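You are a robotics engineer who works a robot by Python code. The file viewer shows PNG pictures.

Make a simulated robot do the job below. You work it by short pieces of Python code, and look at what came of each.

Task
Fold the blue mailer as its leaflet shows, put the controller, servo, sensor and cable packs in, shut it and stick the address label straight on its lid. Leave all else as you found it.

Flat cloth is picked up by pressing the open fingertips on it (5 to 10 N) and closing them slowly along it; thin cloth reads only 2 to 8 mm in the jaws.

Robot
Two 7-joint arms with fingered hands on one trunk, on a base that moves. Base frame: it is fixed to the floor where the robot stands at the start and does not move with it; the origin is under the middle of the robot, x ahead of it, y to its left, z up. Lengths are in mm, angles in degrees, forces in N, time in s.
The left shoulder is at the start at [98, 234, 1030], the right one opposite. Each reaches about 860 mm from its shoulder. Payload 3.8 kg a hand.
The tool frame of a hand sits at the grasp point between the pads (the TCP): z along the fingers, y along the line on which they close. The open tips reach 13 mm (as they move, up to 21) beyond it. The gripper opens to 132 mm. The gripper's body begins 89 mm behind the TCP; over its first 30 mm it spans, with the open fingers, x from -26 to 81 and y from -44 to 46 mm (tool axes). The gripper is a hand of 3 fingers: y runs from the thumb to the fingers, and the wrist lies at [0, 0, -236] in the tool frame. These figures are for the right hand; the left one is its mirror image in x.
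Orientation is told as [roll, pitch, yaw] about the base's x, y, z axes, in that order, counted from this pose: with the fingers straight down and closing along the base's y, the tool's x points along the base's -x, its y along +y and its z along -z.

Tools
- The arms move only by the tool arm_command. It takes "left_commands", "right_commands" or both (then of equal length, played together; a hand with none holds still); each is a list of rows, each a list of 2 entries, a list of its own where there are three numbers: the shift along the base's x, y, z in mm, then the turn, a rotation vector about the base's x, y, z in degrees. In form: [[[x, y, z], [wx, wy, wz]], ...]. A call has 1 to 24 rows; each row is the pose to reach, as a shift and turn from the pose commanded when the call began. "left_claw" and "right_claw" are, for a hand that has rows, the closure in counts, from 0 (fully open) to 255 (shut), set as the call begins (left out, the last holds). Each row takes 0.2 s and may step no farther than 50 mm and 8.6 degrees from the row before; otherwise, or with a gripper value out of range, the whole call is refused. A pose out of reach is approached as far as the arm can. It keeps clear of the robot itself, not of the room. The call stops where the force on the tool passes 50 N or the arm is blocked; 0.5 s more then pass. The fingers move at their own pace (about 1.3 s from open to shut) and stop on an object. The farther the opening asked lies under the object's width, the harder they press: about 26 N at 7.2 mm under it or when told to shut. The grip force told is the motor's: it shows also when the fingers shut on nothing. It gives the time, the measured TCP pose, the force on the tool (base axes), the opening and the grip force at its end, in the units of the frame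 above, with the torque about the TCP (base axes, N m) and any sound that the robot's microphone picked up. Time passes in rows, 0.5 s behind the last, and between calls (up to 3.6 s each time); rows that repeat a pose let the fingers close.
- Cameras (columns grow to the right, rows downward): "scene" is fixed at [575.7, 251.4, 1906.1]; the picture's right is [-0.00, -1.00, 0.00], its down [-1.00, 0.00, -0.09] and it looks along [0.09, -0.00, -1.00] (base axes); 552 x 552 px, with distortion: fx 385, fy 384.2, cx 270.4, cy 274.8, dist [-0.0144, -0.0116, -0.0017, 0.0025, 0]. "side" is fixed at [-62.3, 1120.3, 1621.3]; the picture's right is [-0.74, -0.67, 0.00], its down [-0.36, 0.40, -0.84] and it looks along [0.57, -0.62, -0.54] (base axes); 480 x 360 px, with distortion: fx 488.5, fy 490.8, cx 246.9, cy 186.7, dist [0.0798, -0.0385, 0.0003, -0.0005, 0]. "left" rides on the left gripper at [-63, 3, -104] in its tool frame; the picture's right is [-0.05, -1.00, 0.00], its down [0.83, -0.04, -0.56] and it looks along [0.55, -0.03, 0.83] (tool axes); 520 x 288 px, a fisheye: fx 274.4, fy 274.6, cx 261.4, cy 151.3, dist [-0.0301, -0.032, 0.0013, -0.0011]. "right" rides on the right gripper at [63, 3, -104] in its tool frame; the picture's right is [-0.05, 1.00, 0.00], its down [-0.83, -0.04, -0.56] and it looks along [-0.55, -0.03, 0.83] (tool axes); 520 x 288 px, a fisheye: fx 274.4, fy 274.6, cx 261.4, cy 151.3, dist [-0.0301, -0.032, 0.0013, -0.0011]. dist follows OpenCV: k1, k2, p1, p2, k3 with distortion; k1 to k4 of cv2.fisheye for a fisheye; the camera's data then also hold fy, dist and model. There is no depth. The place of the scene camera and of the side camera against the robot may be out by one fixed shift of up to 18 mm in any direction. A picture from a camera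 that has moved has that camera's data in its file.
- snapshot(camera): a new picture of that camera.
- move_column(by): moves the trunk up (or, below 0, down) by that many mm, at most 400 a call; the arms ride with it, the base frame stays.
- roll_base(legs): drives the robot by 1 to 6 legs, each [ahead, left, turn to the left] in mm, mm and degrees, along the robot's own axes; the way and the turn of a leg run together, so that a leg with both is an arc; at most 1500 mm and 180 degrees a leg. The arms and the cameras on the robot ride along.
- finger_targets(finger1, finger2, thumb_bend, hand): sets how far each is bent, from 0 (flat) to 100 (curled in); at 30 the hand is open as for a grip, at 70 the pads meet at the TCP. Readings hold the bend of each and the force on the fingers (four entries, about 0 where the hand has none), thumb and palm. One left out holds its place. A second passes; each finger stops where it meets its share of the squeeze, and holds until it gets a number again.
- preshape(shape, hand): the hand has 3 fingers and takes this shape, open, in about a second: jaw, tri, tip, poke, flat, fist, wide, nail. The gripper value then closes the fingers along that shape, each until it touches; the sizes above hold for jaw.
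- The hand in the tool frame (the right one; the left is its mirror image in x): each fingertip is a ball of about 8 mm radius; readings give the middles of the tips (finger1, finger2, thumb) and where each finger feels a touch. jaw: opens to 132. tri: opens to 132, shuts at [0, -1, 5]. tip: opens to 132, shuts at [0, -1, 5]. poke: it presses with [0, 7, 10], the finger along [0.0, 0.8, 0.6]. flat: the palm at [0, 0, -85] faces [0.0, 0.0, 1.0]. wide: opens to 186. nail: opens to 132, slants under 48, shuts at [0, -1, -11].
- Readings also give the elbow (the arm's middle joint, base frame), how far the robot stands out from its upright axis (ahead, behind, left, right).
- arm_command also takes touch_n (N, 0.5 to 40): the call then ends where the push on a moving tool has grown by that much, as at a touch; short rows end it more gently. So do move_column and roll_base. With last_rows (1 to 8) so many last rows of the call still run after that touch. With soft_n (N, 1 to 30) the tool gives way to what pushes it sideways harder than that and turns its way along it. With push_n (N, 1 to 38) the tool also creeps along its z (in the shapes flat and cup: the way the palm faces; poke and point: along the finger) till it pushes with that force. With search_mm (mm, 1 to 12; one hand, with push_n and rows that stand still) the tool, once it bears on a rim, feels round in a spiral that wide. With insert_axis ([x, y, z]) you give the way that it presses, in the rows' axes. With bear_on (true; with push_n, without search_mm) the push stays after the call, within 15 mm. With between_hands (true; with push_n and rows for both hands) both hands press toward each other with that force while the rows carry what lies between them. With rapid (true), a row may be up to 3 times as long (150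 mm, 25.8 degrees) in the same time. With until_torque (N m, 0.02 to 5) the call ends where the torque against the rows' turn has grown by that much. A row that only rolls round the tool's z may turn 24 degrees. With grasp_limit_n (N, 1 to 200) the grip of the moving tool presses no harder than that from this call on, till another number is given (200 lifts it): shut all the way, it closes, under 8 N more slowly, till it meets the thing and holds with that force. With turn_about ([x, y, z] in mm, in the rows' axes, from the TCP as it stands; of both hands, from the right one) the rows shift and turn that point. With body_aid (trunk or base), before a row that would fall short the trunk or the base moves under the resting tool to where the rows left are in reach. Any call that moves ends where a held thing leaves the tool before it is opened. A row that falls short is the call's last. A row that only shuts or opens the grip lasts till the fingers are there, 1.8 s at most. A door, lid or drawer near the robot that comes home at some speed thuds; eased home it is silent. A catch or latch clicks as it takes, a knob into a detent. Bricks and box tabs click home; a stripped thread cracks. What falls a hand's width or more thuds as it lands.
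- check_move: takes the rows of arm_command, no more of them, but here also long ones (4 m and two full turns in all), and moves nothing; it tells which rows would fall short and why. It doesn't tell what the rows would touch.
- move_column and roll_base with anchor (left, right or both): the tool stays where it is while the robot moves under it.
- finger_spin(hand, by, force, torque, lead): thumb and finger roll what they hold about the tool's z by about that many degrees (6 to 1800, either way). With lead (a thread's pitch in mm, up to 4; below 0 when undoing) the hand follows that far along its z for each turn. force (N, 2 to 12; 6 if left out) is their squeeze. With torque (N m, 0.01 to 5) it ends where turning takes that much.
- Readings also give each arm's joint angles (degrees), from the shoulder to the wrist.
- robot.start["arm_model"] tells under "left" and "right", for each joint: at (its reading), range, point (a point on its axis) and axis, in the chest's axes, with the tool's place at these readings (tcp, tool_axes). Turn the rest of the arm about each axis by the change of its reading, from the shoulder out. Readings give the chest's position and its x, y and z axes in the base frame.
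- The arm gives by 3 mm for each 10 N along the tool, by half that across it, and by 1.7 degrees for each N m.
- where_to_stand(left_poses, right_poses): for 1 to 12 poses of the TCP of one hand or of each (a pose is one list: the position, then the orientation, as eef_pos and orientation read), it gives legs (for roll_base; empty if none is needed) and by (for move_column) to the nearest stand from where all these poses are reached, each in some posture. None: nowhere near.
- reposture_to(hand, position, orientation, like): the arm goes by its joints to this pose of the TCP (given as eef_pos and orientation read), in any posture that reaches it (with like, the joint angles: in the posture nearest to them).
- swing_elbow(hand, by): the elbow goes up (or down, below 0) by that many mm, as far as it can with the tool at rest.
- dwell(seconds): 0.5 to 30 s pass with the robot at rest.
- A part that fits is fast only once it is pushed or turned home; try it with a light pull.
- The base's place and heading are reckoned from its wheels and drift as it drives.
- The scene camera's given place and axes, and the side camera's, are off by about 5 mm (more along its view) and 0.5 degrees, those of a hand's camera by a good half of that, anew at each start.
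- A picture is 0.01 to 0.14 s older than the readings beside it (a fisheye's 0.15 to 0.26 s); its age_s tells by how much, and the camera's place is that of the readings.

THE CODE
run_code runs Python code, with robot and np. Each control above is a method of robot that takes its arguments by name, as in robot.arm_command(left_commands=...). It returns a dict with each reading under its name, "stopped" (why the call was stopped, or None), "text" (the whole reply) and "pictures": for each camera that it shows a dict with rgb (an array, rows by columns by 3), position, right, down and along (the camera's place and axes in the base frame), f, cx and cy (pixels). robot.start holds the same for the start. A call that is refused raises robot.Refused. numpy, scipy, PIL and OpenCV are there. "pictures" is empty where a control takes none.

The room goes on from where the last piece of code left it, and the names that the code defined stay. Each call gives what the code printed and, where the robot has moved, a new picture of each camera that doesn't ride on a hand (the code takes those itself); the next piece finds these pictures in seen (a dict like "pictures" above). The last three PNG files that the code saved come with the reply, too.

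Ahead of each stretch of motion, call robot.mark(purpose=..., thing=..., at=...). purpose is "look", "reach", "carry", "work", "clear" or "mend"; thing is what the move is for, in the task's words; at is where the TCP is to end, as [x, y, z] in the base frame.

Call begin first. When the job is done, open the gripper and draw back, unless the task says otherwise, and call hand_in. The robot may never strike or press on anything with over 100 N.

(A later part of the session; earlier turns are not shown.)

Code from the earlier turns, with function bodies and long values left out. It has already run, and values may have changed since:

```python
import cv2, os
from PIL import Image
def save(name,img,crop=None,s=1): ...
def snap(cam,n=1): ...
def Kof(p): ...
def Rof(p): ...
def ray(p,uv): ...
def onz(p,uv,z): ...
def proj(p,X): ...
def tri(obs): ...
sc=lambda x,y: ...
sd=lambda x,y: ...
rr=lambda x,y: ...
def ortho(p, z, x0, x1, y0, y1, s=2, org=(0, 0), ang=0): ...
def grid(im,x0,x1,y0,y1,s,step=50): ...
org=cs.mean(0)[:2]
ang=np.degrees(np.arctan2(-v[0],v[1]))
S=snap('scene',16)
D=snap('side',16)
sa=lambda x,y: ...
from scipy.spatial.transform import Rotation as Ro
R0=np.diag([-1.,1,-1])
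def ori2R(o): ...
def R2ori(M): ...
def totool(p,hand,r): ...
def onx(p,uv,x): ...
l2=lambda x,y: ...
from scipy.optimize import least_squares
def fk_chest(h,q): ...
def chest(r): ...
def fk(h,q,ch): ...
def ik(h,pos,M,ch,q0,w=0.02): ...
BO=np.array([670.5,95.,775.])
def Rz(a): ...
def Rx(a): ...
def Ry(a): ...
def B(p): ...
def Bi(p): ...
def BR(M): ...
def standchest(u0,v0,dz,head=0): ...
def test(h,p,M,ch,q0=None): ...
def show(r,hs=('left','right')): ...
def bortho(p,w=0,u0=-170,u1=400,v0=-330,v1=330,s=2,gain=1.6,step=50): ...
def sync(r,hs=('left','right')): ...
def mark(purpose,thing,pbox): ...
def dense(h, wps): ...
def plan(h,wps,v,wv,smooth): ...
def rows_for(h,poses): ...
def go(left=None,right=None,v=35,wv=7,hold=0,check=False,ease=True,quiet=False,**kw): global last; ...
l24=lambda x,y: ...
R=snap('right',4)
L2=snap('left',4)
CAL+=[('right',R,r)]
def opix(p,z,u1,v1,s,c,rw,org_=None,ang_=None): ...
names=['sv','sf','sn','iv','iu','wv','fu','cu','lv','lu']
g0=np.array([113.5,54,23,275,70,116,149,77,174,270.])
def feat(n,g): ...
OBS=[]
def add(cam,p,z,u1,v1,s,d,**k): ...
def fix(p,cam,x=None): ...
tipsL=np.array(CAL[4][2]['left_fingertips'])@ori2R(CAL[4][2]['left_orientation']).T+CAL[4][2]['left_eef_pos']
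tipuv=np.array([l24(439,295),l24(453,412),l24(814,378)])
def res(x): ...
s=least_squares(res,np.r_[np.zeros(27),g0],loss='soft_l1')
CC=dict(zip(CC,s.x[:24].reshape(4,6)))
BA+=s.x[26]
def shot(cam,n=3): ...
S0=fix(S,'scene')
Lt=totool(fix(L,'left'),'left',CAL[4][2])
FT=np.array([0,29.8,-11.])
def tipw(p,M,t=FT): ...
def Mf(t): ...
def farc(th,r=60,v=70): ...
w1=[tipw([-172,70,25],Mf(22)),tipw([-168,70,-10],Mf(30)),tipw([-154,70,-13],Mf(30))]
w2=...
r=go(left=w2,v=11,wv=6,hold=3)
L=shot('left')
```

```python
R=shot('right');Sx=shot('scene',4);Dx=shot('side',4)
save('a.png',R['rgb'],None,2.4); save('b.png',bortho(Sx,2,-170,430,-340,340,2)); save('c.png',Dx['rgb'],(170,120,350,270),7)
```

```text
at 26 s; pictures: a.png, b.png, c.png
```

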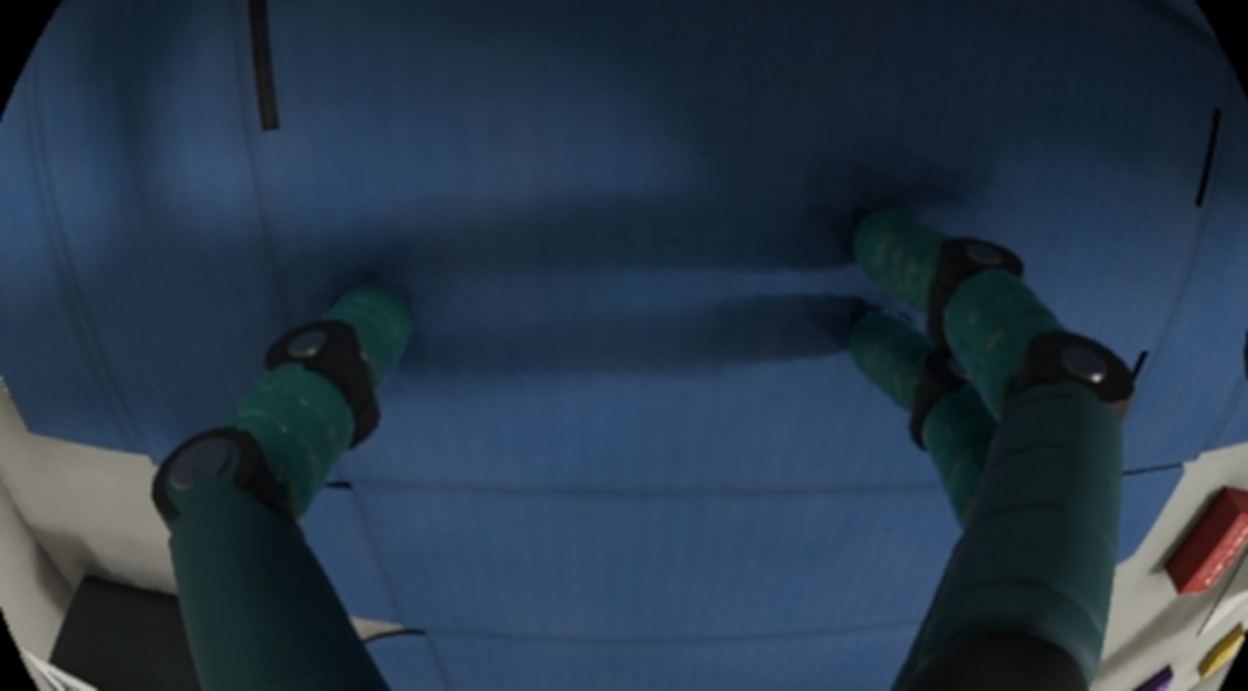

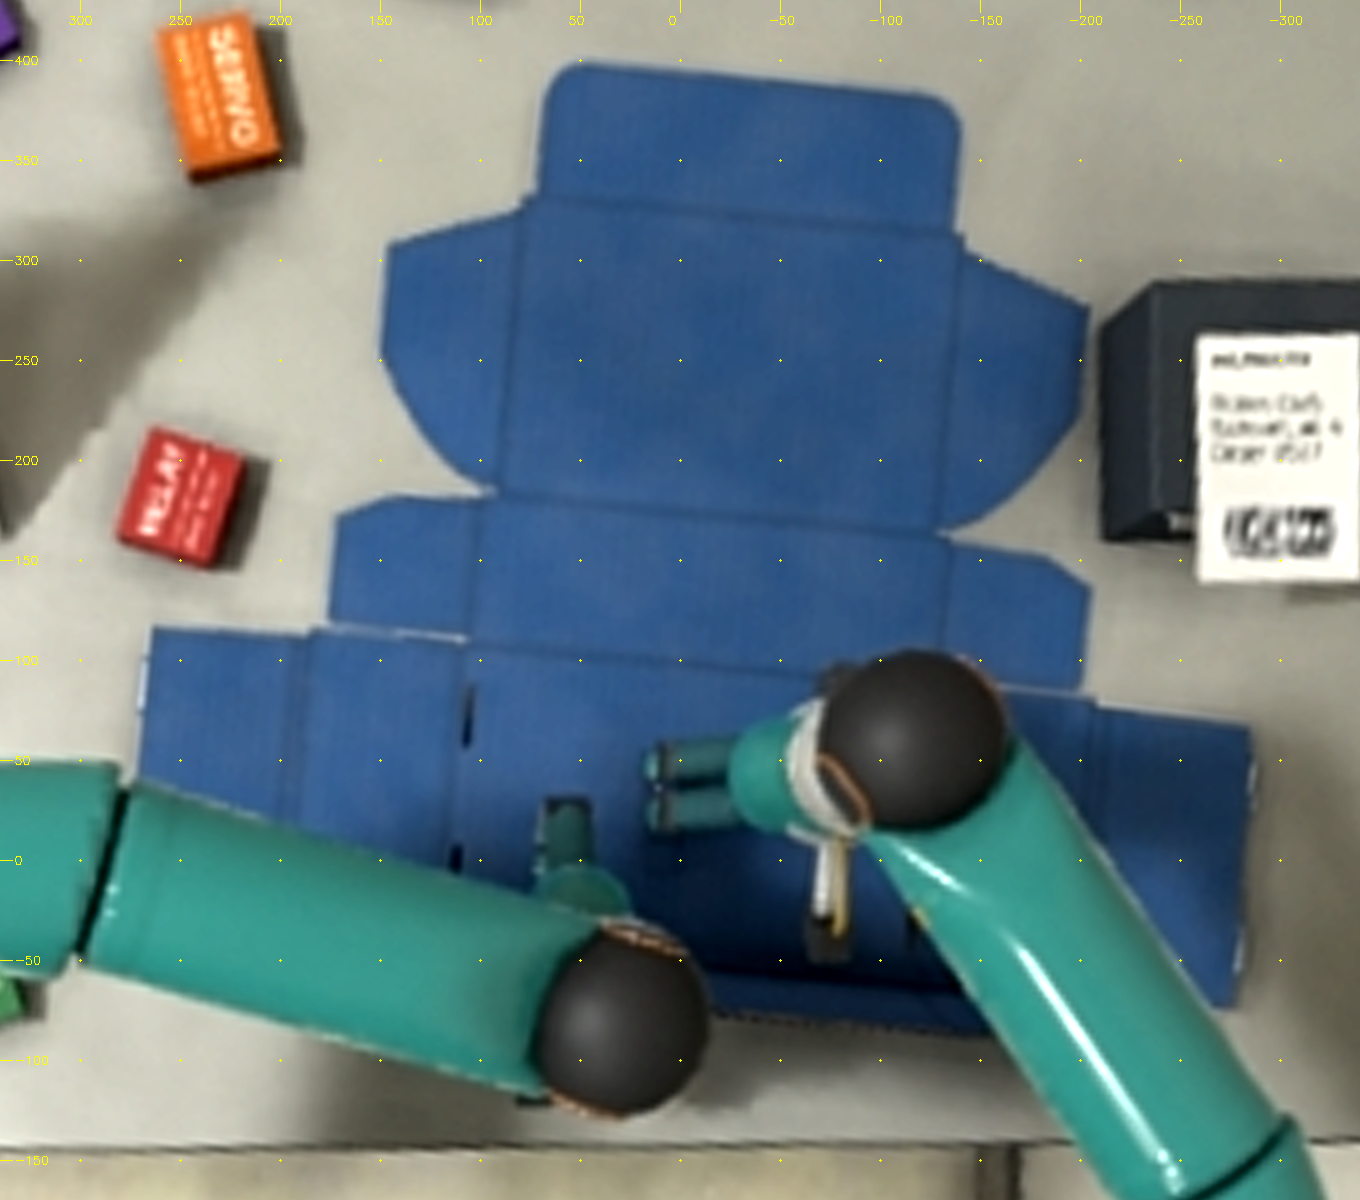

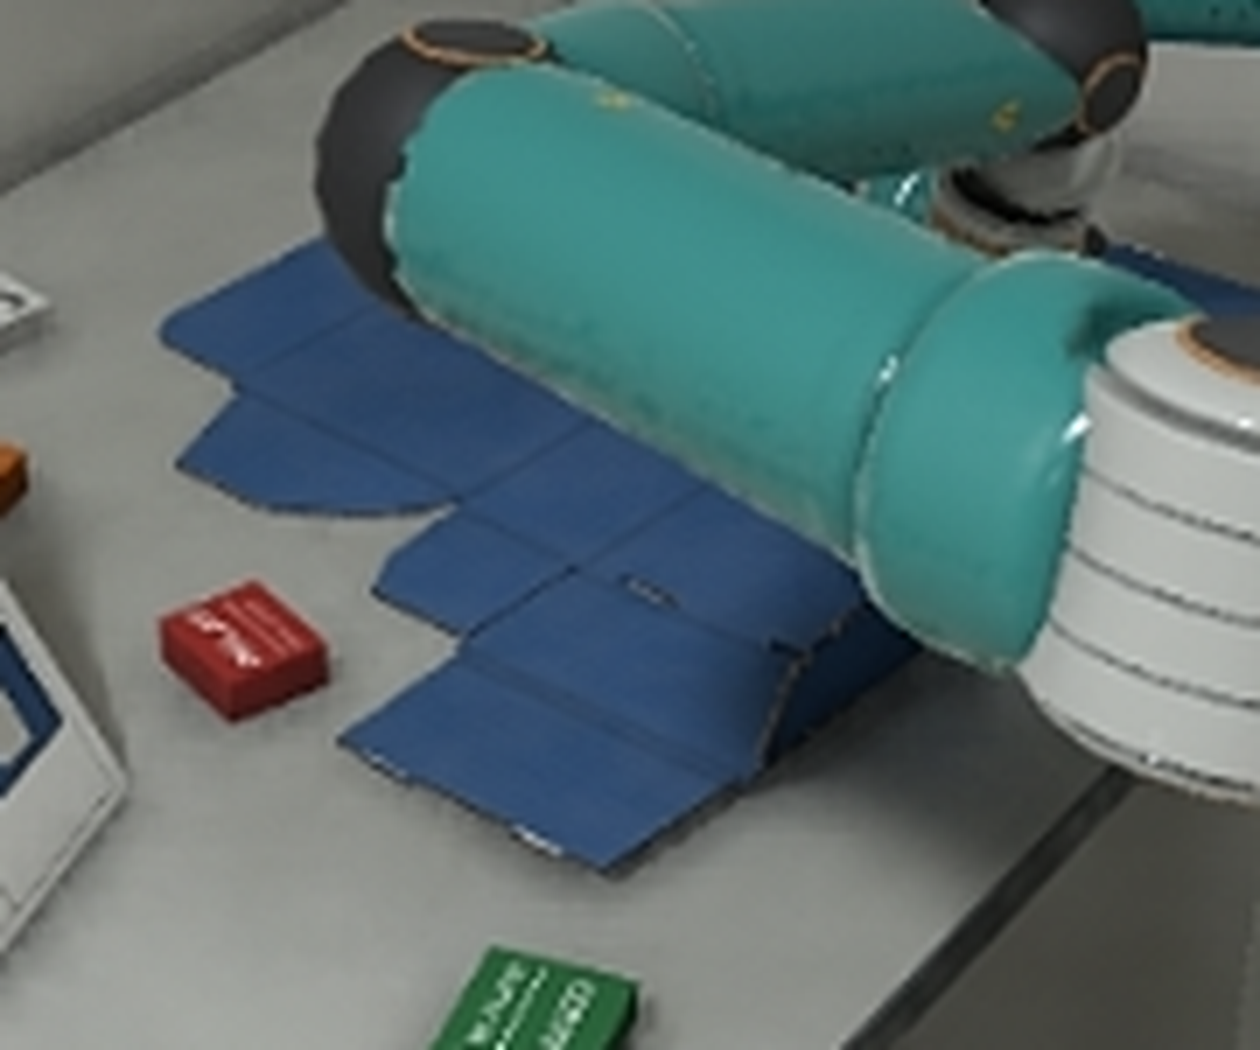

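```python
PAN={}
def pan(n,par,h,ax,poly): PAN[n]=(par,np.array(list(h)+[1.]),np.array(ax,float),np.array(poly,float))
pan('base',None,(0,0),(0,0,1),[(77,121),(77,-121),(-77,-121),(-77,121)])
pan('front','base',(-77,0),(0,1,0),[(-77,118),(-151.6,118),(-151.6,10),(-143,8),(-143,-8),(-151.6,-10),(-151.6,-118),(-77,-118)])
pan('back','base',(77,0),(0,-1,0),[(77,118),(152,118),(152,-118),(77,-118)])
pan('lid','back',(152,0),(0,-1,0),[(152,110),(302,110),(302,-110),(152,-110)])
pan('tuck','lid',(302,0),(0,-1,0),[(302,104),(354,104),(366,99),(371,86),(371,-86),(366,-99),(354,-104),(302,-104)])
for k,s_ in(('L',1),('R',-1)):
    m=lambda P:[(a,b*s_) for a,b in P]
    ear=[(80,118),(80,184),(85,189),(132,189),(145,166),(149,118)]
    pan('fe'+k,'front',(0,118*s_),(s_,0,0),m([(-a,b) for a,b in ear]))
    pan('be'+k,'back',(0,118*s_),(s_,0,0),m(ear))
    pan('out'+k,'base',(0,121*s_),(s_,0,0),m([(77,121),(77,196),(-77,196),(-77,121)]))
    pan('rim'+k,'out'+k,(0,196*s_),(s_,0,0),m([(73,196),(73,203),(-73,203),(-73,196)]))
    pan('in'+k,'rim'+k,(0,203*s_),(s_,0,0),m([(73,203),(70.4,275.2),(-70.4,275.2),(-73,203)]))
    pan('lf'+k,'lid',(0,110*s_),(s_,0,0),m([(154,110),(159,126),(172,143),(192,161),(217,175.7),(271.5,175.7),(295,110)]))
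BX=dict(u=0.,v=0.,w=0.,roll=0.,pitch=0.,yaw=0.,**{n:0. for n in PAN if n!='base'})
def ptf(n,bx):
    par,h,ax,_=PAN[n]
    if par is None: return Ro.from_euler('xyz',[bx['roll'],bx['pitch'],bx['yaw']],degrees=True).as_matrix(),np.array([bx['u'],bx['v'],bx['w']])
    M,t=ptf(par,bx); Q=Ro.from_rotvec(ax*bx[n],degrees=True).as_matrix()
    return M@Q,M@(h-Q@h)+t
def pp(n,uv,bx=None,w=2):
    M,t=ptf(n,BX if bx is None else bx); uv=np.array(uv,float).reshape(-1,2)
    return (np.c_[uv,np.full(len(uv),w)]@M.T+t).squeeze()
def overlay(p,crop=None,s=2.4,gain=1.5,bx=None,only=None):
    im=Image.fromarray(np.clip(p['rgb'].astype(float)*gain,0,255).astype(np.uint8)); crop=crop or (0,0,im.width,im.height)
    im=np.array(im.crop(crop).resize((int((crop[2]-crop[0])*s),int((crop[3]-crop[1])*s)),Image.LANCZOS))
    polys=[(n,PAN[n][3]) for n in PAN if only is None or n in only]+[('base',np.array([(a*24.5,b*112),(a*56.7,b*112),(a*56.7,b*116.5),(a*24.5,b*116.5)])) for a in(1,-1) for b in(1,-1)]
    for n,P in polys:
        for a,b in zip(P,np.roll(P,-1,0)):
            k=max(2,int(np.linalg.norm(a-b)/(3 if p.get('model')=='fisheye' else 6)))
            X=B(pp(n,np.linspace(a,b,k),bx)); ok=(X-p['position'])@p['along']>5
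            for q in((proj(p,X)[ok]-crop[:2]+.5)*s-.5):
                if abs(q).max()<5000: cv2.circle(im,(int(round(q[0])),int(round(q[1]))),1,(255,230,0),-1)
    return im
def fitbox(obs,keys,lines=()):
    # obs: (pic, panel, (u,v), pixel); lines: (pic,panel,a,b,pixel)
    def f(x):
        bx=dict(BX); bx.update(zip(keys,x)); o=[]
        for p,n,uv,px in obs: o+=list(proj(p,B(pp(n,uv,bx)))-px)
        for p,n,a,b,px in lines:
            A_,B_=B(pp(n,[a,b],bx)); nn=np.cross(A_-p['position'],B_-p['position']); o.append(p['f']*ray(p,px)[0]@nn/np.linalg.norm(nn))
        return np.array(o)
    s=least_squares(f,[BX[k] for k in keys],loss='soft_l1'); BX.update(zip(keys,s.x))
    print({k:round(float(BX[k]),1) for k in keys},'res',s.fun)
def cp(crop,s): return lambda x,y:(crop[0]+(x+.5)/s-.5,crop[1]+(y+.5)/s-.5)
so=lambda c,rw:opix(Sx,782,430,340,2,c,rw)
dx=cp((170,120),7)
obs=[(L,'base',(-56.7,114.3),l24(680,41)),(L,'base',(-24.5,114.3),l24(811,62)),(L,'base',(24.5,114.3),l24(965,105)),(L,'base',(56.7,114.3),l24(1035,128)),
(L,'base',(-56.7,-114.3),l24(580,662)),(L,'base',(-24.5,-114.3),l24(653,653)),(L,'front',(-151.6,118),l24(460,38)),(L,'front',(-151.6,10),l24(470,657)),
(R,'base',(-24.5,-114.3),l24(269,129)),(R,'base',(-24.5,114.3),l24(1199,205)),(R,'base',(-56.7,114.3),l24(1217,108)),(R,'base',(78.6,-118),l24(350,486)),
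(Sx,'inL',(70.4,275.2),so(152,627)),(Sx,'inR',(70.4,-275.2),so(1250,726)),(Sx,'inR',(-70.4,-275.2),so(1233,1007)),(Sx,'lfL',(271.5,175.7),so(388,244)),(Sx,'lfR',(271.5,-175.7),so(1089,305)),
(Dx,'inL',(70.4,275.2),dx(337,740)),(Dx,'inL',(-70.4,275.2),dx(603,870))]
BX.update(u=23,yaw=-4,front=70)
fitbox(obs,['u','v','w','roll','pitch','yaw','front','back'])
save('a.png',overlay(L))
```

```text
{'u': 21.5, 'v': -4.5, 'w': 3.4, 'roll': 0.2, 'pitch': 3.5, 'yaw': -5.1, 'front': 70.8, 'back': 4.8} res [-0.1 -0.7  0.8  0.4  0.4 -0.6  1.2  0.2  0.6 -1.1  1.5 -0.7 -0.2 -0.4  0.1  1.8 -0.8 -0.2 -1.6 -0.4 -0.5 -2.1 -0.6 -0.6  0.2  0.1 -0.3  0.1 -0.5 -0.2 -0.1
 -0.2 -0.   0.2  0.3  0.2 -0.1  0. ]
at 26 s; pictures: a.png
```

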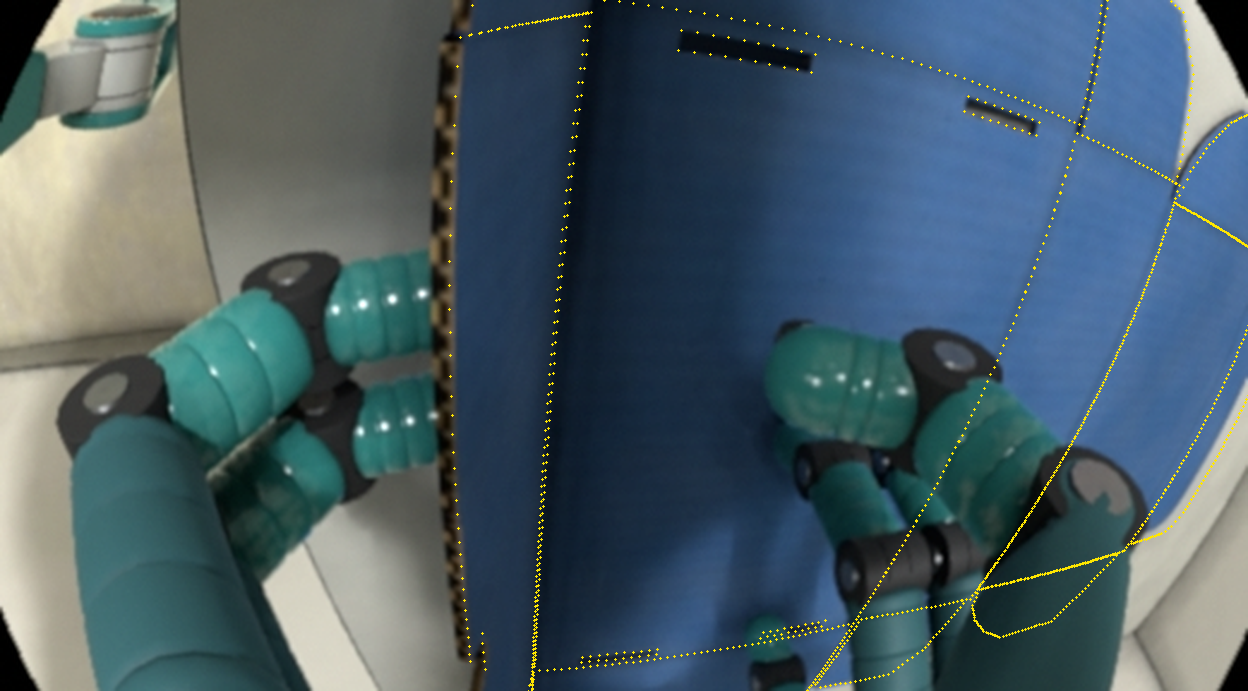

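```python
r=robot.arm_command(right_commands=[[[0,0,0],[0,0,0]]]*5,push_n=18,bear_on=True); sync(r,['right']); last=r; show(r)
def X(p): return Rz(BX['yaw'])@np.array(p,float)+[BX['u'],BX['v'],0]
def Xi(p): return (np.array(p,float)-[BX['u'],BX['v'],0])@Rz(BX['yaw'])
def XR(M): return Rz(BX['yaw'])@M
def xt(p,M,t=FT): return tipw(X(p),XR(M),t)
def tips(r,h): return Xi(Bi(np.array(r[h+'_fingertips'])@ori2R(r[h+'_orientation']).T+r[h+'_eef_pos']))
print(tips(r,'left'),tips(r,'right'))
L=shot('left'); save('a.png',overlay(L))
```

```text
t 27.6 stopped: None
left box [-40.1  68.6  54. ] ori [-9.0, -0.2, 96.0] F [-2.5  1.  -2.8] open 42.8 ff [0.0, 3.4, 0.1, 0.1, 0.0, 0.1]
   q [101.9, 27.0, -83.5, 94.9, -103.5, 82.3, 106.8] elbow [-24.6 357.2 342.8] bend [61.0, 60.0, 43.0] tips [[-11.8, 29.6, -9.7], [12.4, 30.1, -11.1], [-0.2, -31.1, -12.1]]
right box [ 31.5 -46.3  15.9] ori [0.4, -0.1, 6.0] F [ 0.1 -0.8 19. ] open 91.1 ff [9.6, 0.1, 0.0, 0.0, 9.4, 0.0]
   q [78.0, 39.9, -55.5, 79.6, -110.6, 91.5, 125.4] elbow [-227.8 -193.9  252.9] bend [42.0, 43.0, 42.0] tips [[12.2, 53.9, 5.1], [-12.3, 52.6, 4.8], [-0.2, -55.7, 4.7]]
left_touch [None, [11.7, 24.4, -12.1], None]
right_touch [[12.7, 56.6, 14.2], None, [1.6, -60.0, 12.7]]
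[[-99.5  76.5  59. ]
 [-98.2  52.3  60.2]
 [-39.2  69.8  70.8]] [[ -2.9  12.   11.2]
 [ 21.6  12.7  11.5]
 [ 18.4 -96.2  10.8]]
at 28 s; pictures: scene, side, a.png
```

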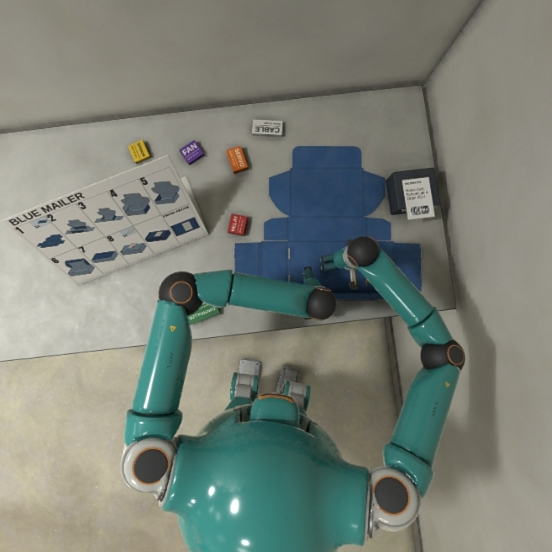

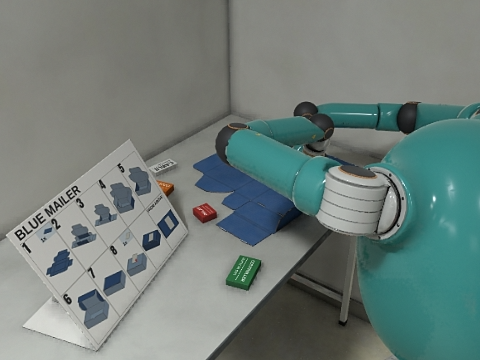

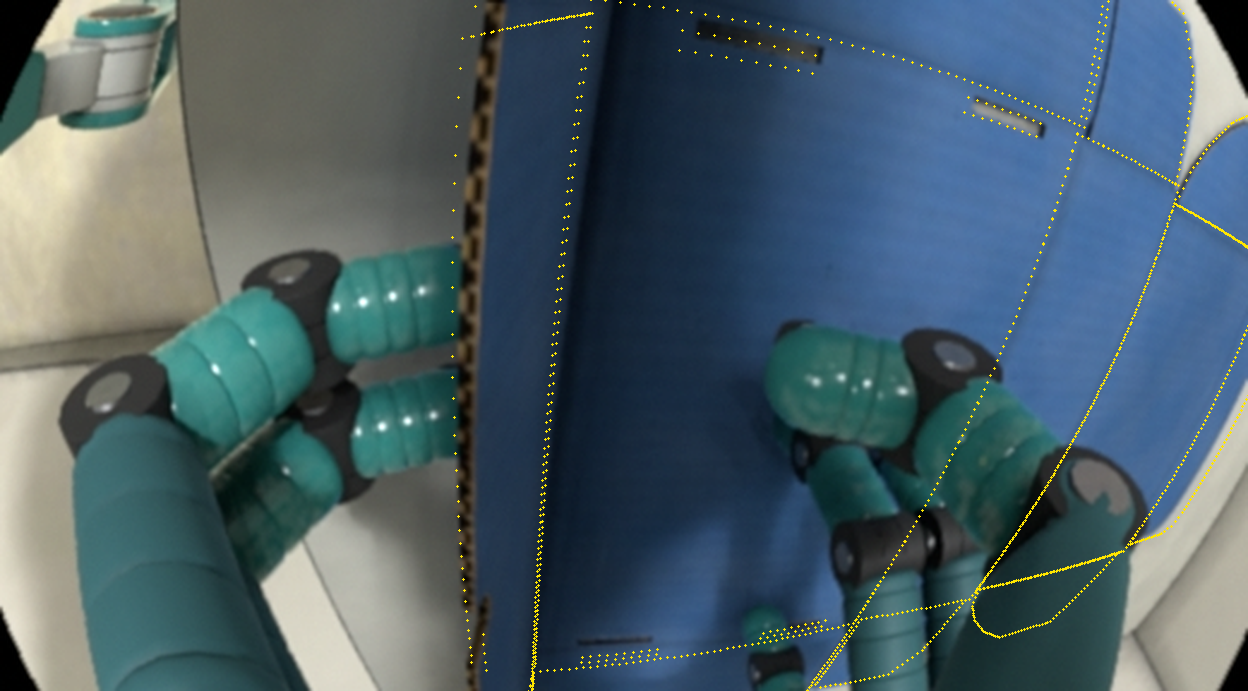

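```python
obs=[(L,'base',(-56.7,114.3),l24(695,28)),(L,'base',(-24.5,114.3),l24(823,55)),(L,'base',(24.5,114.3),l24(974,104)),(L,'base',(56.7,114.3),l24(1044,130)),
(L,'base',(-56.7,-114.3),l24(579,643)),(L,'base',(-24.5,-114.3),l24(651,638)),(L,'front',(-151.6,10),l24(477,597))]
BX.update(roll=0,pitch=0,w=0,back=0)
fitbox(obs,['u','v','yaw','front'])
print(tips(last,'left'))
w2=[xt(farc(t,60,60),Mf(9)) for t in(82,95,108,120)]
mark('work','blue mailer',w2[-1][0])
r=go(left=w2,v=8,wv=6,hold=3); show(r,['right'])
L=shot('left'); BX['front']=120; save('a.png',overlay(L))
```

```text
{'u': 23.5, 'v': -2.9, 'yaw': -6.5, 'front': 73.8} res [-0.1 -0.7  0.1 -0.1  0.2 -0.7  1.2  0.7 -0.7  0.1  0.8  1.  -0.3  8. ]
[[-103.2   72.1   59. ]
 [-101.3   48.    60.2]
 [ -42.7   67.    70.8]]
t 30.2 stopped: None
left box [ 5.1 59.9 53.8] ori [-9.0, 0.0, 89.4] F [-4.2  0.6  0. ] open 42.9 ff [1.2, 2.8, 0.0, 0.1, 0.0, 0.0]
   q [101.8, 26.7, -83.0, 85.7, -102.4, 79.6, 91.5] elbow [-25.6 354.2 340.5] bend [60.0, 61.0, 43.0] tips [[-11.4, 30.1, -11.1], [12.4, 30.1, -11.1], [-0.2, -31.1, -12.1]]
left_touch [[-13.9, 26.5, -3.1], [8.9, 26.0, -2.9], None]
right_touch [[13.2, 56.3, 14.9], [-9.5, 55.3, 13.7], [2.4, -60.4, 13.3]]
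t 30.2 stopped: None
right box [ 31.6 -46.5  15.9] ori [0.5, -0.2, 6.0] F [ 1.3  0.2 17.8] open 90.6 ff [6.4, 2.6, 0.0, 0.0, 8.9, 0.0]
   q [77.9, 40.0, -55.4, 79.7, -110.6, 91.4, 125.3] elbow [-227.2 -199.1  253.5] bend [42.0, 43.0, 43.0] tips [[11.7, 52.8, 4.7], [-12.3, 52.6, 4.8], [-0.3, -54.6, 4.7]]
left_touch [[-13.9, 26.5, -3.1], [8.9, 26.0, -2.9], None]
right_touch [[13.2, 56.3, 14.9], [-9.5, 55.3, 13.7], [2.4, -60.4, 13.3]]
at 30 s; pictures: scene, side, a.png
```

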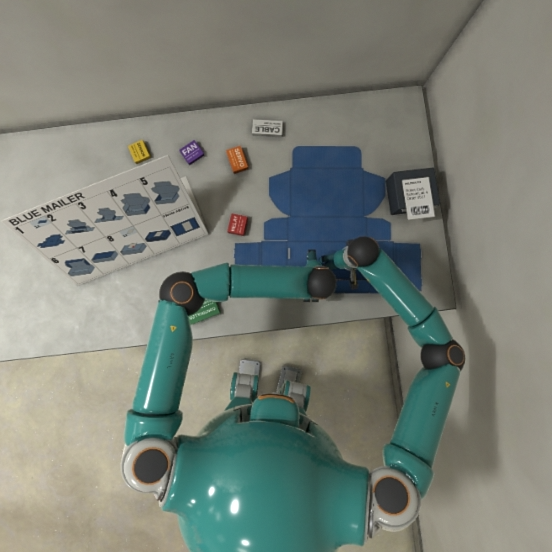

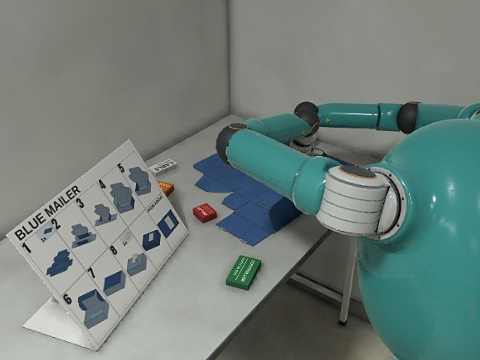

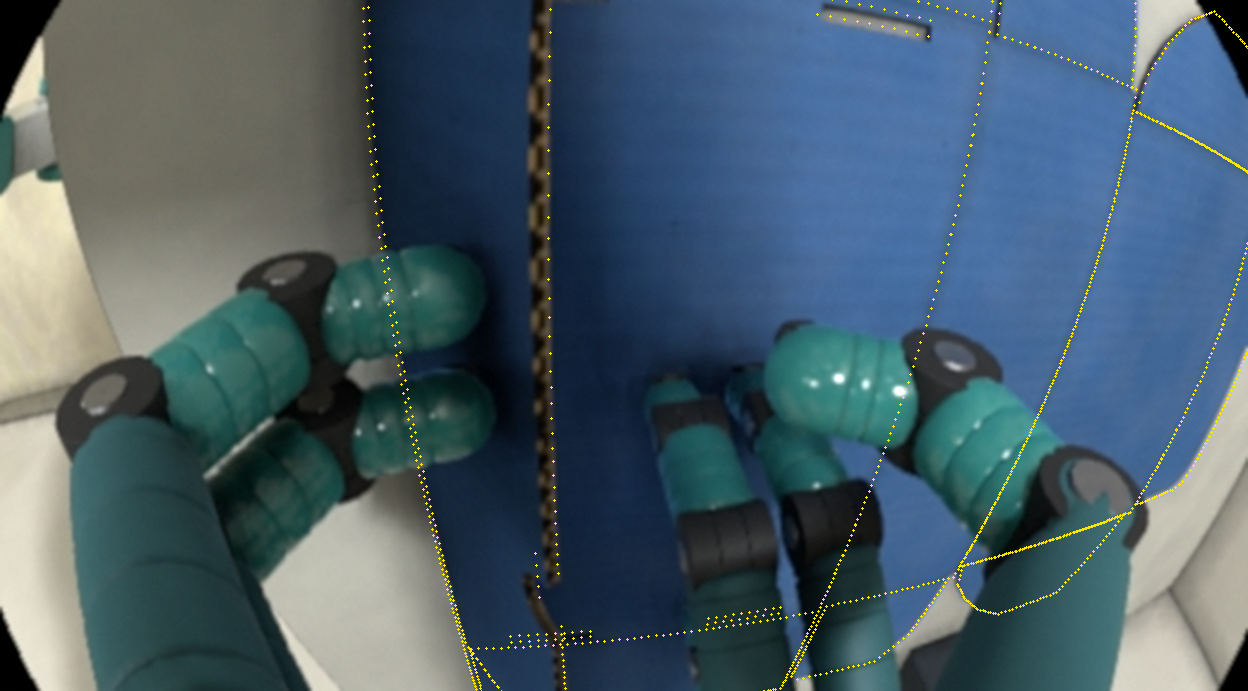

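```python
w2=[xt(farc(t,60,60),Mf(9)) for t in(105,90,75)]
mark('clear','blue mailer',w2[-1][0])
r=go(left=w2,v=14,wv=6,hold=2)
L=shot('left'); BX['front']=90; save('a.png',overlay(L))
```

```text
t 32.4 stopped: None
left box [-38.4  63.2  50.2] ori [-9.1, 0.0, 89.6] F [-0.3 -0.3  0.3] open 42.8 ff [0.0, 0.0, 0.0, 0.0, 0.1, 0.0]
   q [102.2, 26.9, -84.3, 94.5, -103.7, 80.4, 100.5] elbow [-25.6 354.3 343.4] bend [61.0, 61.0, 43.0] tips [[-11.4, 30.1, -11.1], [12.4, 30.1, -11.1], [-0.2, -31.1, -12.1]]
right_touch [[11.3, 55.4, 13.6], [-9.9, 56.1, 14.0], [1.0, -60.1, 12.9]]
at 32 s; pictures: scene, side, a.png
```

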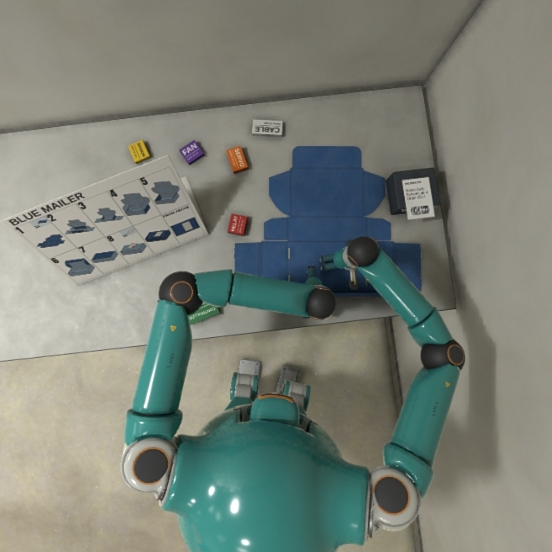

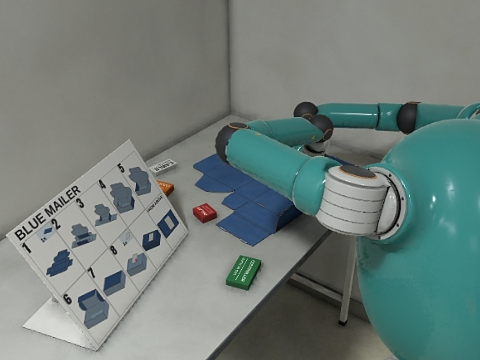

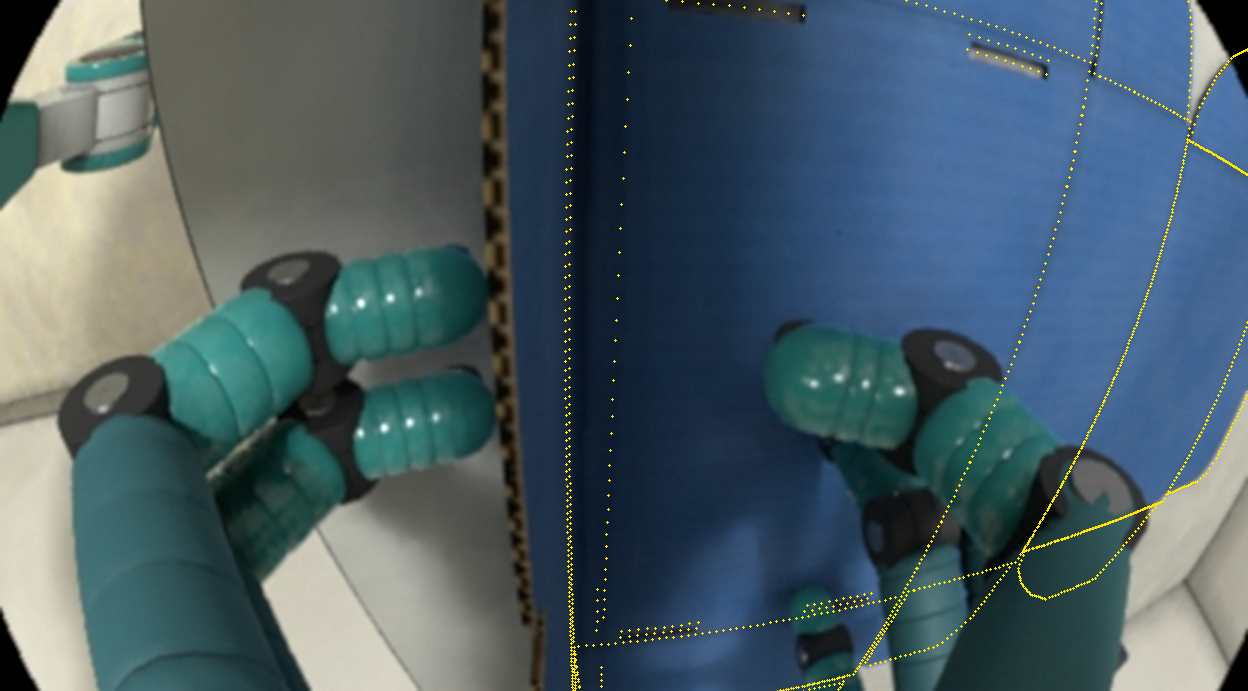

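```python
fe=((-151.6,118),(-151.6,10))
fitbox([],['front'],[(L,'front',*fe,l24(503,50)),(L,'front',*fe,l24(508,300)),(L,'front',*fe,l24(528,560))])
w2=[xt(farc(t,60,63),Mf(9)) for t in(90,105,120,130,137)]
mark('work','blue mailer',w2[-1][0])
r=go(left=w2,v=14,wv=6,hold=2)
La=shot('left')
w2=[xt(farc(t,60,63),Mf(9)) for t in(120,105,90,76)]
mark('clear','blue mailer',w2[-1][0])
r=go(left=w2,v=18,wv=6)
L=shot('left'); BX['front']=137; a=overlay(La); BX['front']=90; save('a.png',np.vstack([a,overlay(L)]))
```

```text
{'front': 79.7} res [ 0.1  0.1 -0.4]
t 34.5 stopped: None
left box [21.2 59.6 44.3] ori [-8.8, 0.0, 89.5] F [-6.7  1.6  2.5] open 43.0 ff [3.4, 3.4, 0.1, 0.1, 0.0, 0.1]
   q [101.4, 26.6, -83.6, 82.2, -102.0, 78.1, 88.3] elbow [-27.2 355.4 338.6] bend [60.0, 60.0, 43.0] tips [[-11.5, 31.4, -10.9], [12.3, 31.3, -11.2], [-0.2, -31.1, -12.1]]
left_touch [[-12.8, 27.3, -2.1], [9.0, 26.9, -2.8], None]
right_touch [[12.8, 55.6, 14.1], [-10.1, 56.0, 13.8], [1.7, -60.6, 13.1]]
t 36.0 stopped: None
left box [-37.7  66.4  49.8] ori [-9.2, 0.0, 89.6] F [ 0.2 -0.6 -0.2] open 41.3 ff [0.1, 0.1, 0.0, 0.0, 0.0, 0.0]
   q [101.9, 27.4, -83.8, 94.8, -104.0, 80.8, 100.3] elbow [-24.1 359.1 342.6] bend [61.0, 61.0, 43.0] tips [[-12.6, 29.1, -11.2], [11.1, 29.5, -10.5], [-0.2, -31.1, -12.1]]
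right_touch [[13.1, 55.6, 14.3], [-9.9, 56.0, 14.3], [1.8, -60.0, 12.3]]
at 36 s; pictures: scene, side, a.png
```

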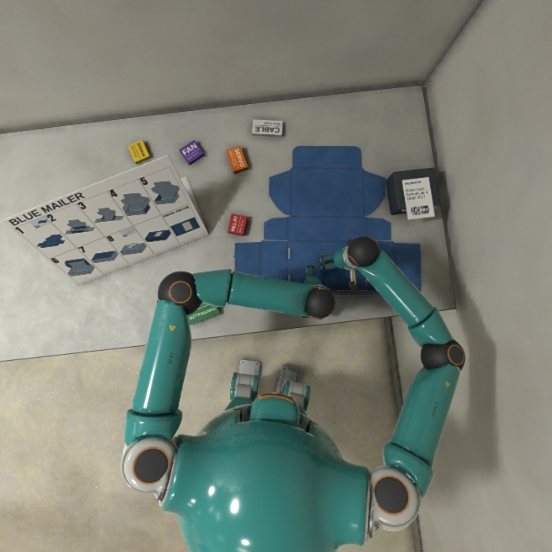

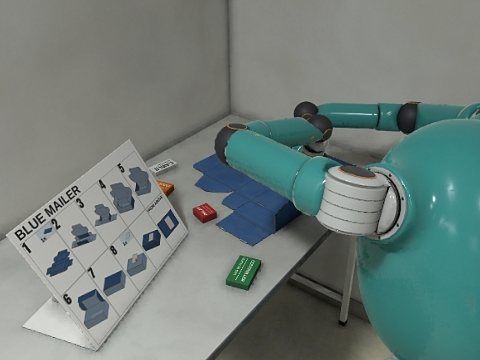

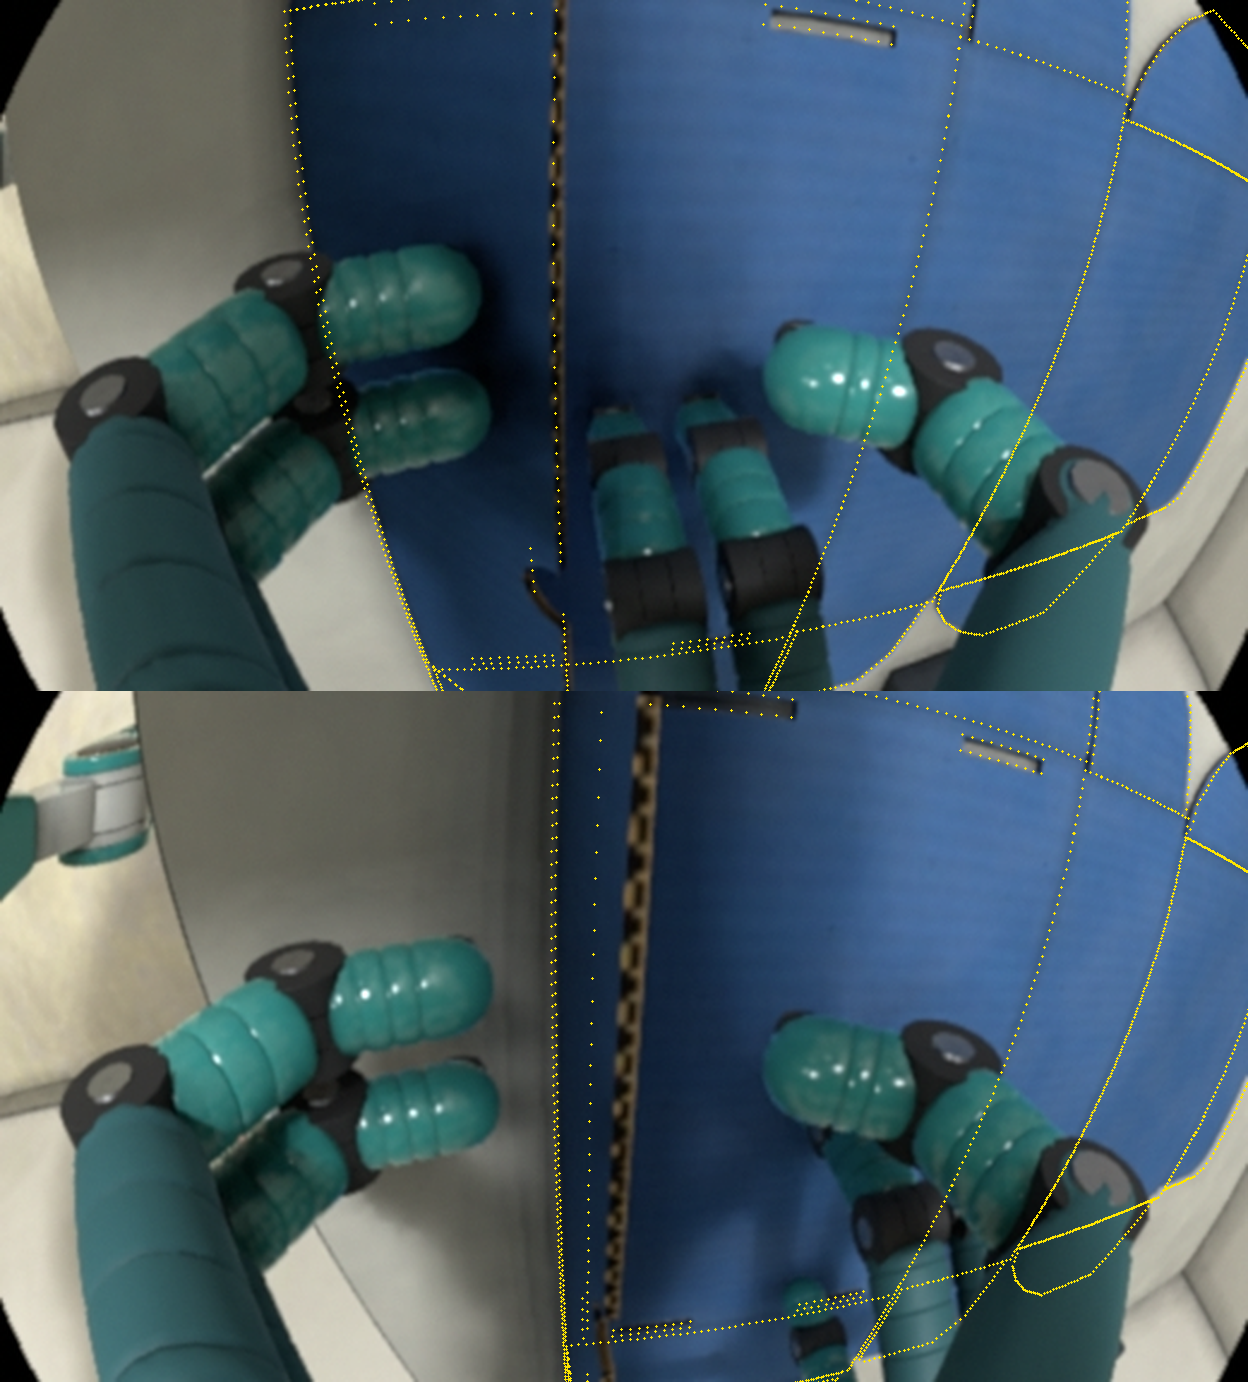

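```python
fitbox([],['front'],[(L,'front',*fe,l24(659,30)),(L,'front',*fe,l24(642,300)),(L,'front',*fe,l24(623,560))])
TT=np.array([0,-31.1,-12.1])
def iarc(th,r=58,v=63):
    a=np.radians(th); return [-77-r*np.cos(a)+9*np.sin(a),v,1+r*np.sin(a)+9*np.cos(a)]
w2=[xt(iarc(t),Mf(5),TT) for t in(95,80,65,55,49)]
mark('mend','blue mailer',w2[-1][0])
r=go(left=w2,v=15,wv=6,hold=2)
La=shot('left')
w2=[xt(iarc(t,rr_),Mf(5),TT) for t,rr_ in((65,58),(85,60),(105,68))]
mark('clear','blue mailer',w2[-1][0])
r=go(left=w2,v=18,wv=6)
L=shot('left'); BX['front']=49; a=overlay(La); BX['front']=90; save('a.png',np.vstack([a,overlay(L)]))
```

```text
{'front': 94.7} res [ 0.  -0.2  0.2]
t 38.1 stopped: None
left box [-105.3   74.6   36.2] ori [-5.2, 0.1, 89.6] F [ 2.5  0.7 -0.1] open 43.3 ff [0.1, 0.0, 0.0, 0.1, 1.8, 0.0]
   q [100.6, 25.6, -84.8, 103.0, -103.4, 81.1, 109.6] elbow [-25.4 351.5 327.2] bend [61.0, 61.0, 42.0] tips [[-11.6, 29.5, -10.8], [12.0, 30.1, -11.0], [-0.2, -31.1, -12.1]]
left_touch [None, None, [-0.9, -24.7, -2.8]]
right_touch [[12.4, 56.2, 14.4], [-9.9, 57.7, 14.2], [0.4, -60.0, 12.6]]
t 39.6 stopped: None
left box [-47.8  69.6  49.6] ori [-5.0, 0.0, 89.7] F [0.7 0.1 0.9] open 42.8 ff [0.1, 0.1, 0.0, 0.0, 0.0, 0.1]
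   q [101.5, 27.7, -82.8, 94.4, -100.2, 80.8, 98.7] elbow [-23.4 361.1 337.7] bend [60.0, 61.0, 43.0] tips [[-11.6, 29.5, -10.8], [12.0, 30.1, -11.0], [-0.2, -31.1, -12.1]]
right_touch [[12.7, 55.8, 14.4], [-10.0, 55.4, 14.1], [2.4, -60.0, 13.6]]
at 40 s; pictures: scene, side, a.png
```

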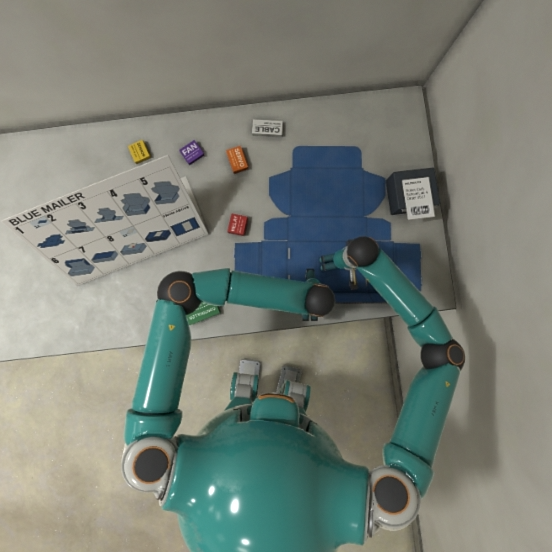

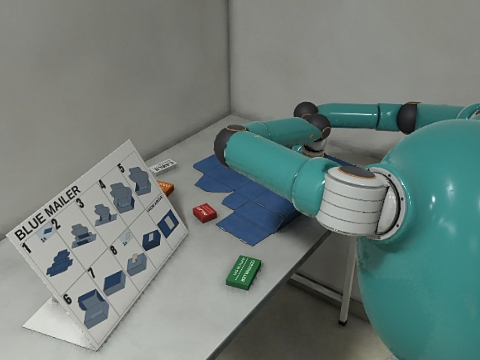

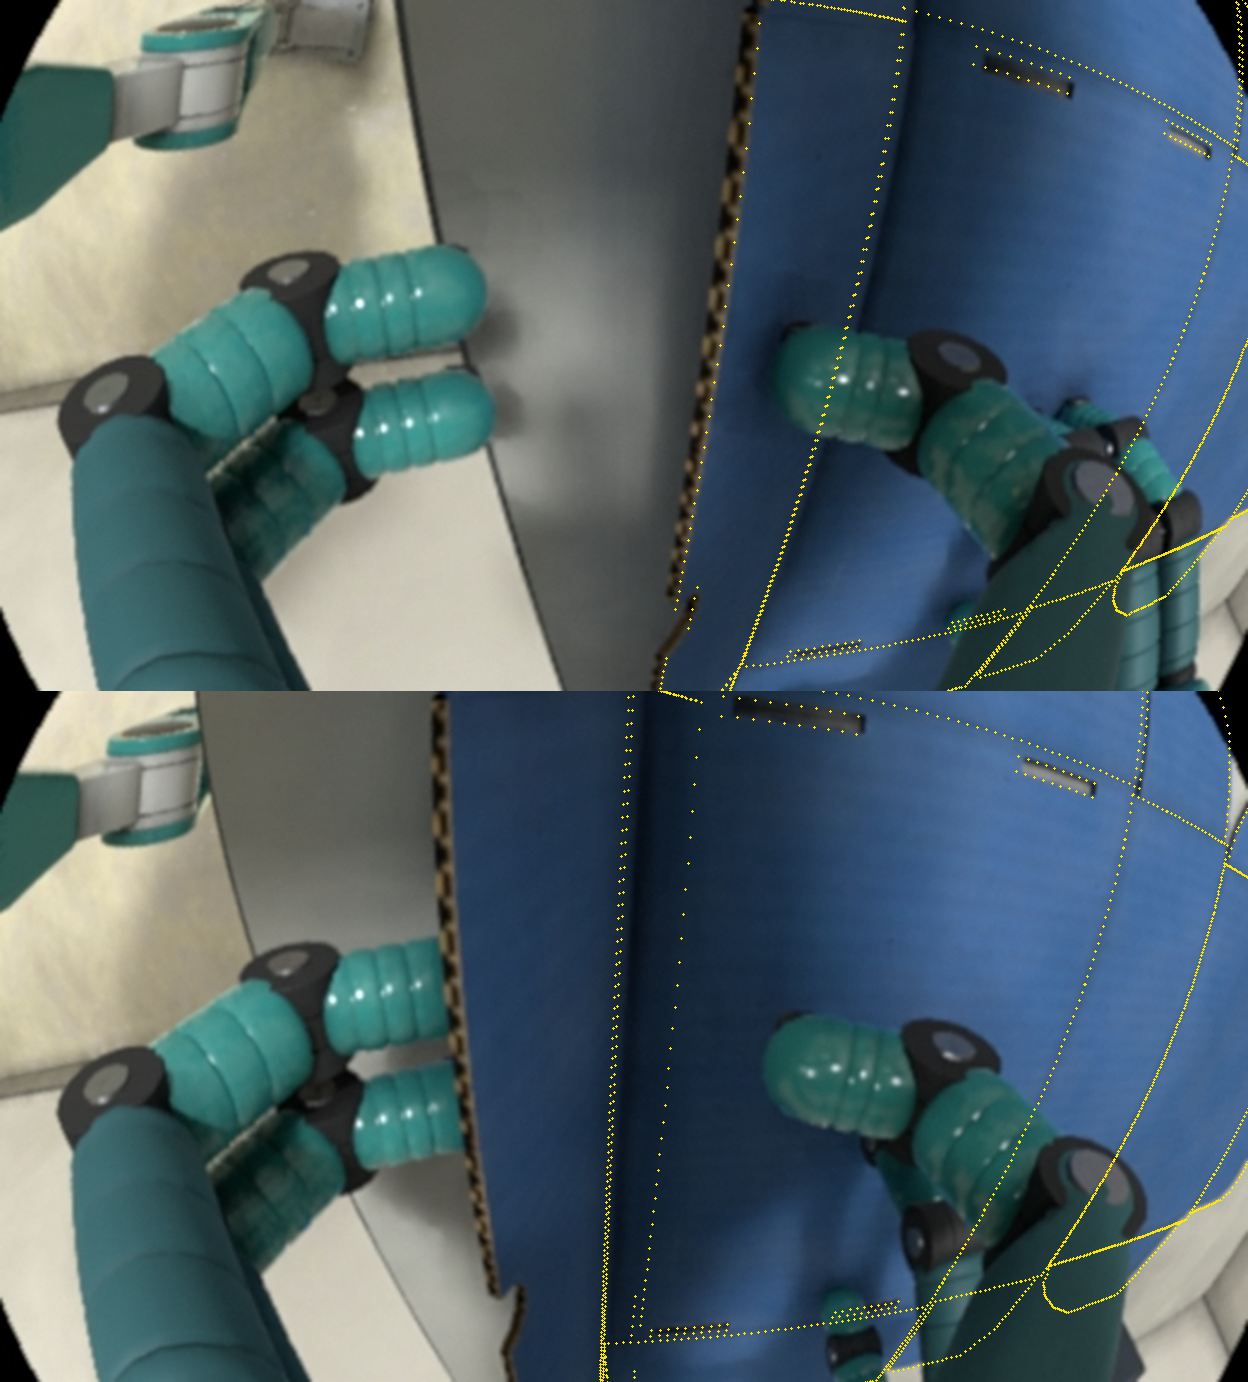

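```python
fitbox([],['front'],[(L,'front',*fe,l24(448,30)),(L,'front',*fe,l24(465,330)),(L,'front',*fe,l24(494,560))])
w2=[xt(farc(t,60,63),Mf(9)) for t in(72,90,105,120,127,131)]
mark('mend','blue mailer',w2[-1][0])
r=go(left=w2,v=16,wv=6,hold=2)
w2=[xt(farc(t,rr_,63),Mf(9)) for t,rr_ in((115,60),(98,62),(82,68),(80,100))]
mark('clear','blue mailer',w2[-1][0])
r=go(left=w2,v=20,wv=6)
L=shot('left'); BX['front']=90; save('a.png',overlay(L))
```

```text
{'front': -50.4} res [ 0.3 -0.2 -0.1]
t 41.6 stopped: None
left box [16.1 60.1 45.5] ori [-8.6, 0.3, 89.7] F [-5.3  1.   1.3] open 42.9 ff [2.6, 2.6, 0.0, 0.0, 0.0, 0.0]
   q [101.5, 27.0, -83.3, 83.7, -101.9, 78.6, 89.4] elbow [-22.7 355.7 338.7] bend [60.0, 60.0, 43.0] tips [[-11.6, 29.5, -10.8], [12.7, 30.4, -9.8], [0.0, -31.7, -11.1]]
left_touch [[-13.1, 25.6, -3.3], [10.7, 26.4, -2.2], None]
right_touch [[12.3, 55.8, 14.2], [-10.1, 56.1, 13.5], [1.8, -59.5, 13.0]]
t 43.3 stopped: None
left box [-40.8  67.1  91.4] ori [-8.8, 0.2, 89.7] F [ 0.5 -0.5 -0.3] open 42.1 ff [0.0, 0.0, 0.0, 0.0, 0.0, 0.0]
   q [105.6, 29.3, -81.9, 96.9, -99.5, 82.9, 100.5] elbow [-22.8 363.3 363.3] bend [61.0, 61.0, 43.0] tips [[-11.6, 29.5, -10.8], [11.9, 29.8, -11.6], [0.0, -31.7, -11.1]]
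right_touch [[11.9, 55.7, 15.0], [-10.6, 56.0, 14.7], [1.2, -61.6, 12.5]]
at 43 s; pictures: scene, side, a.png
```

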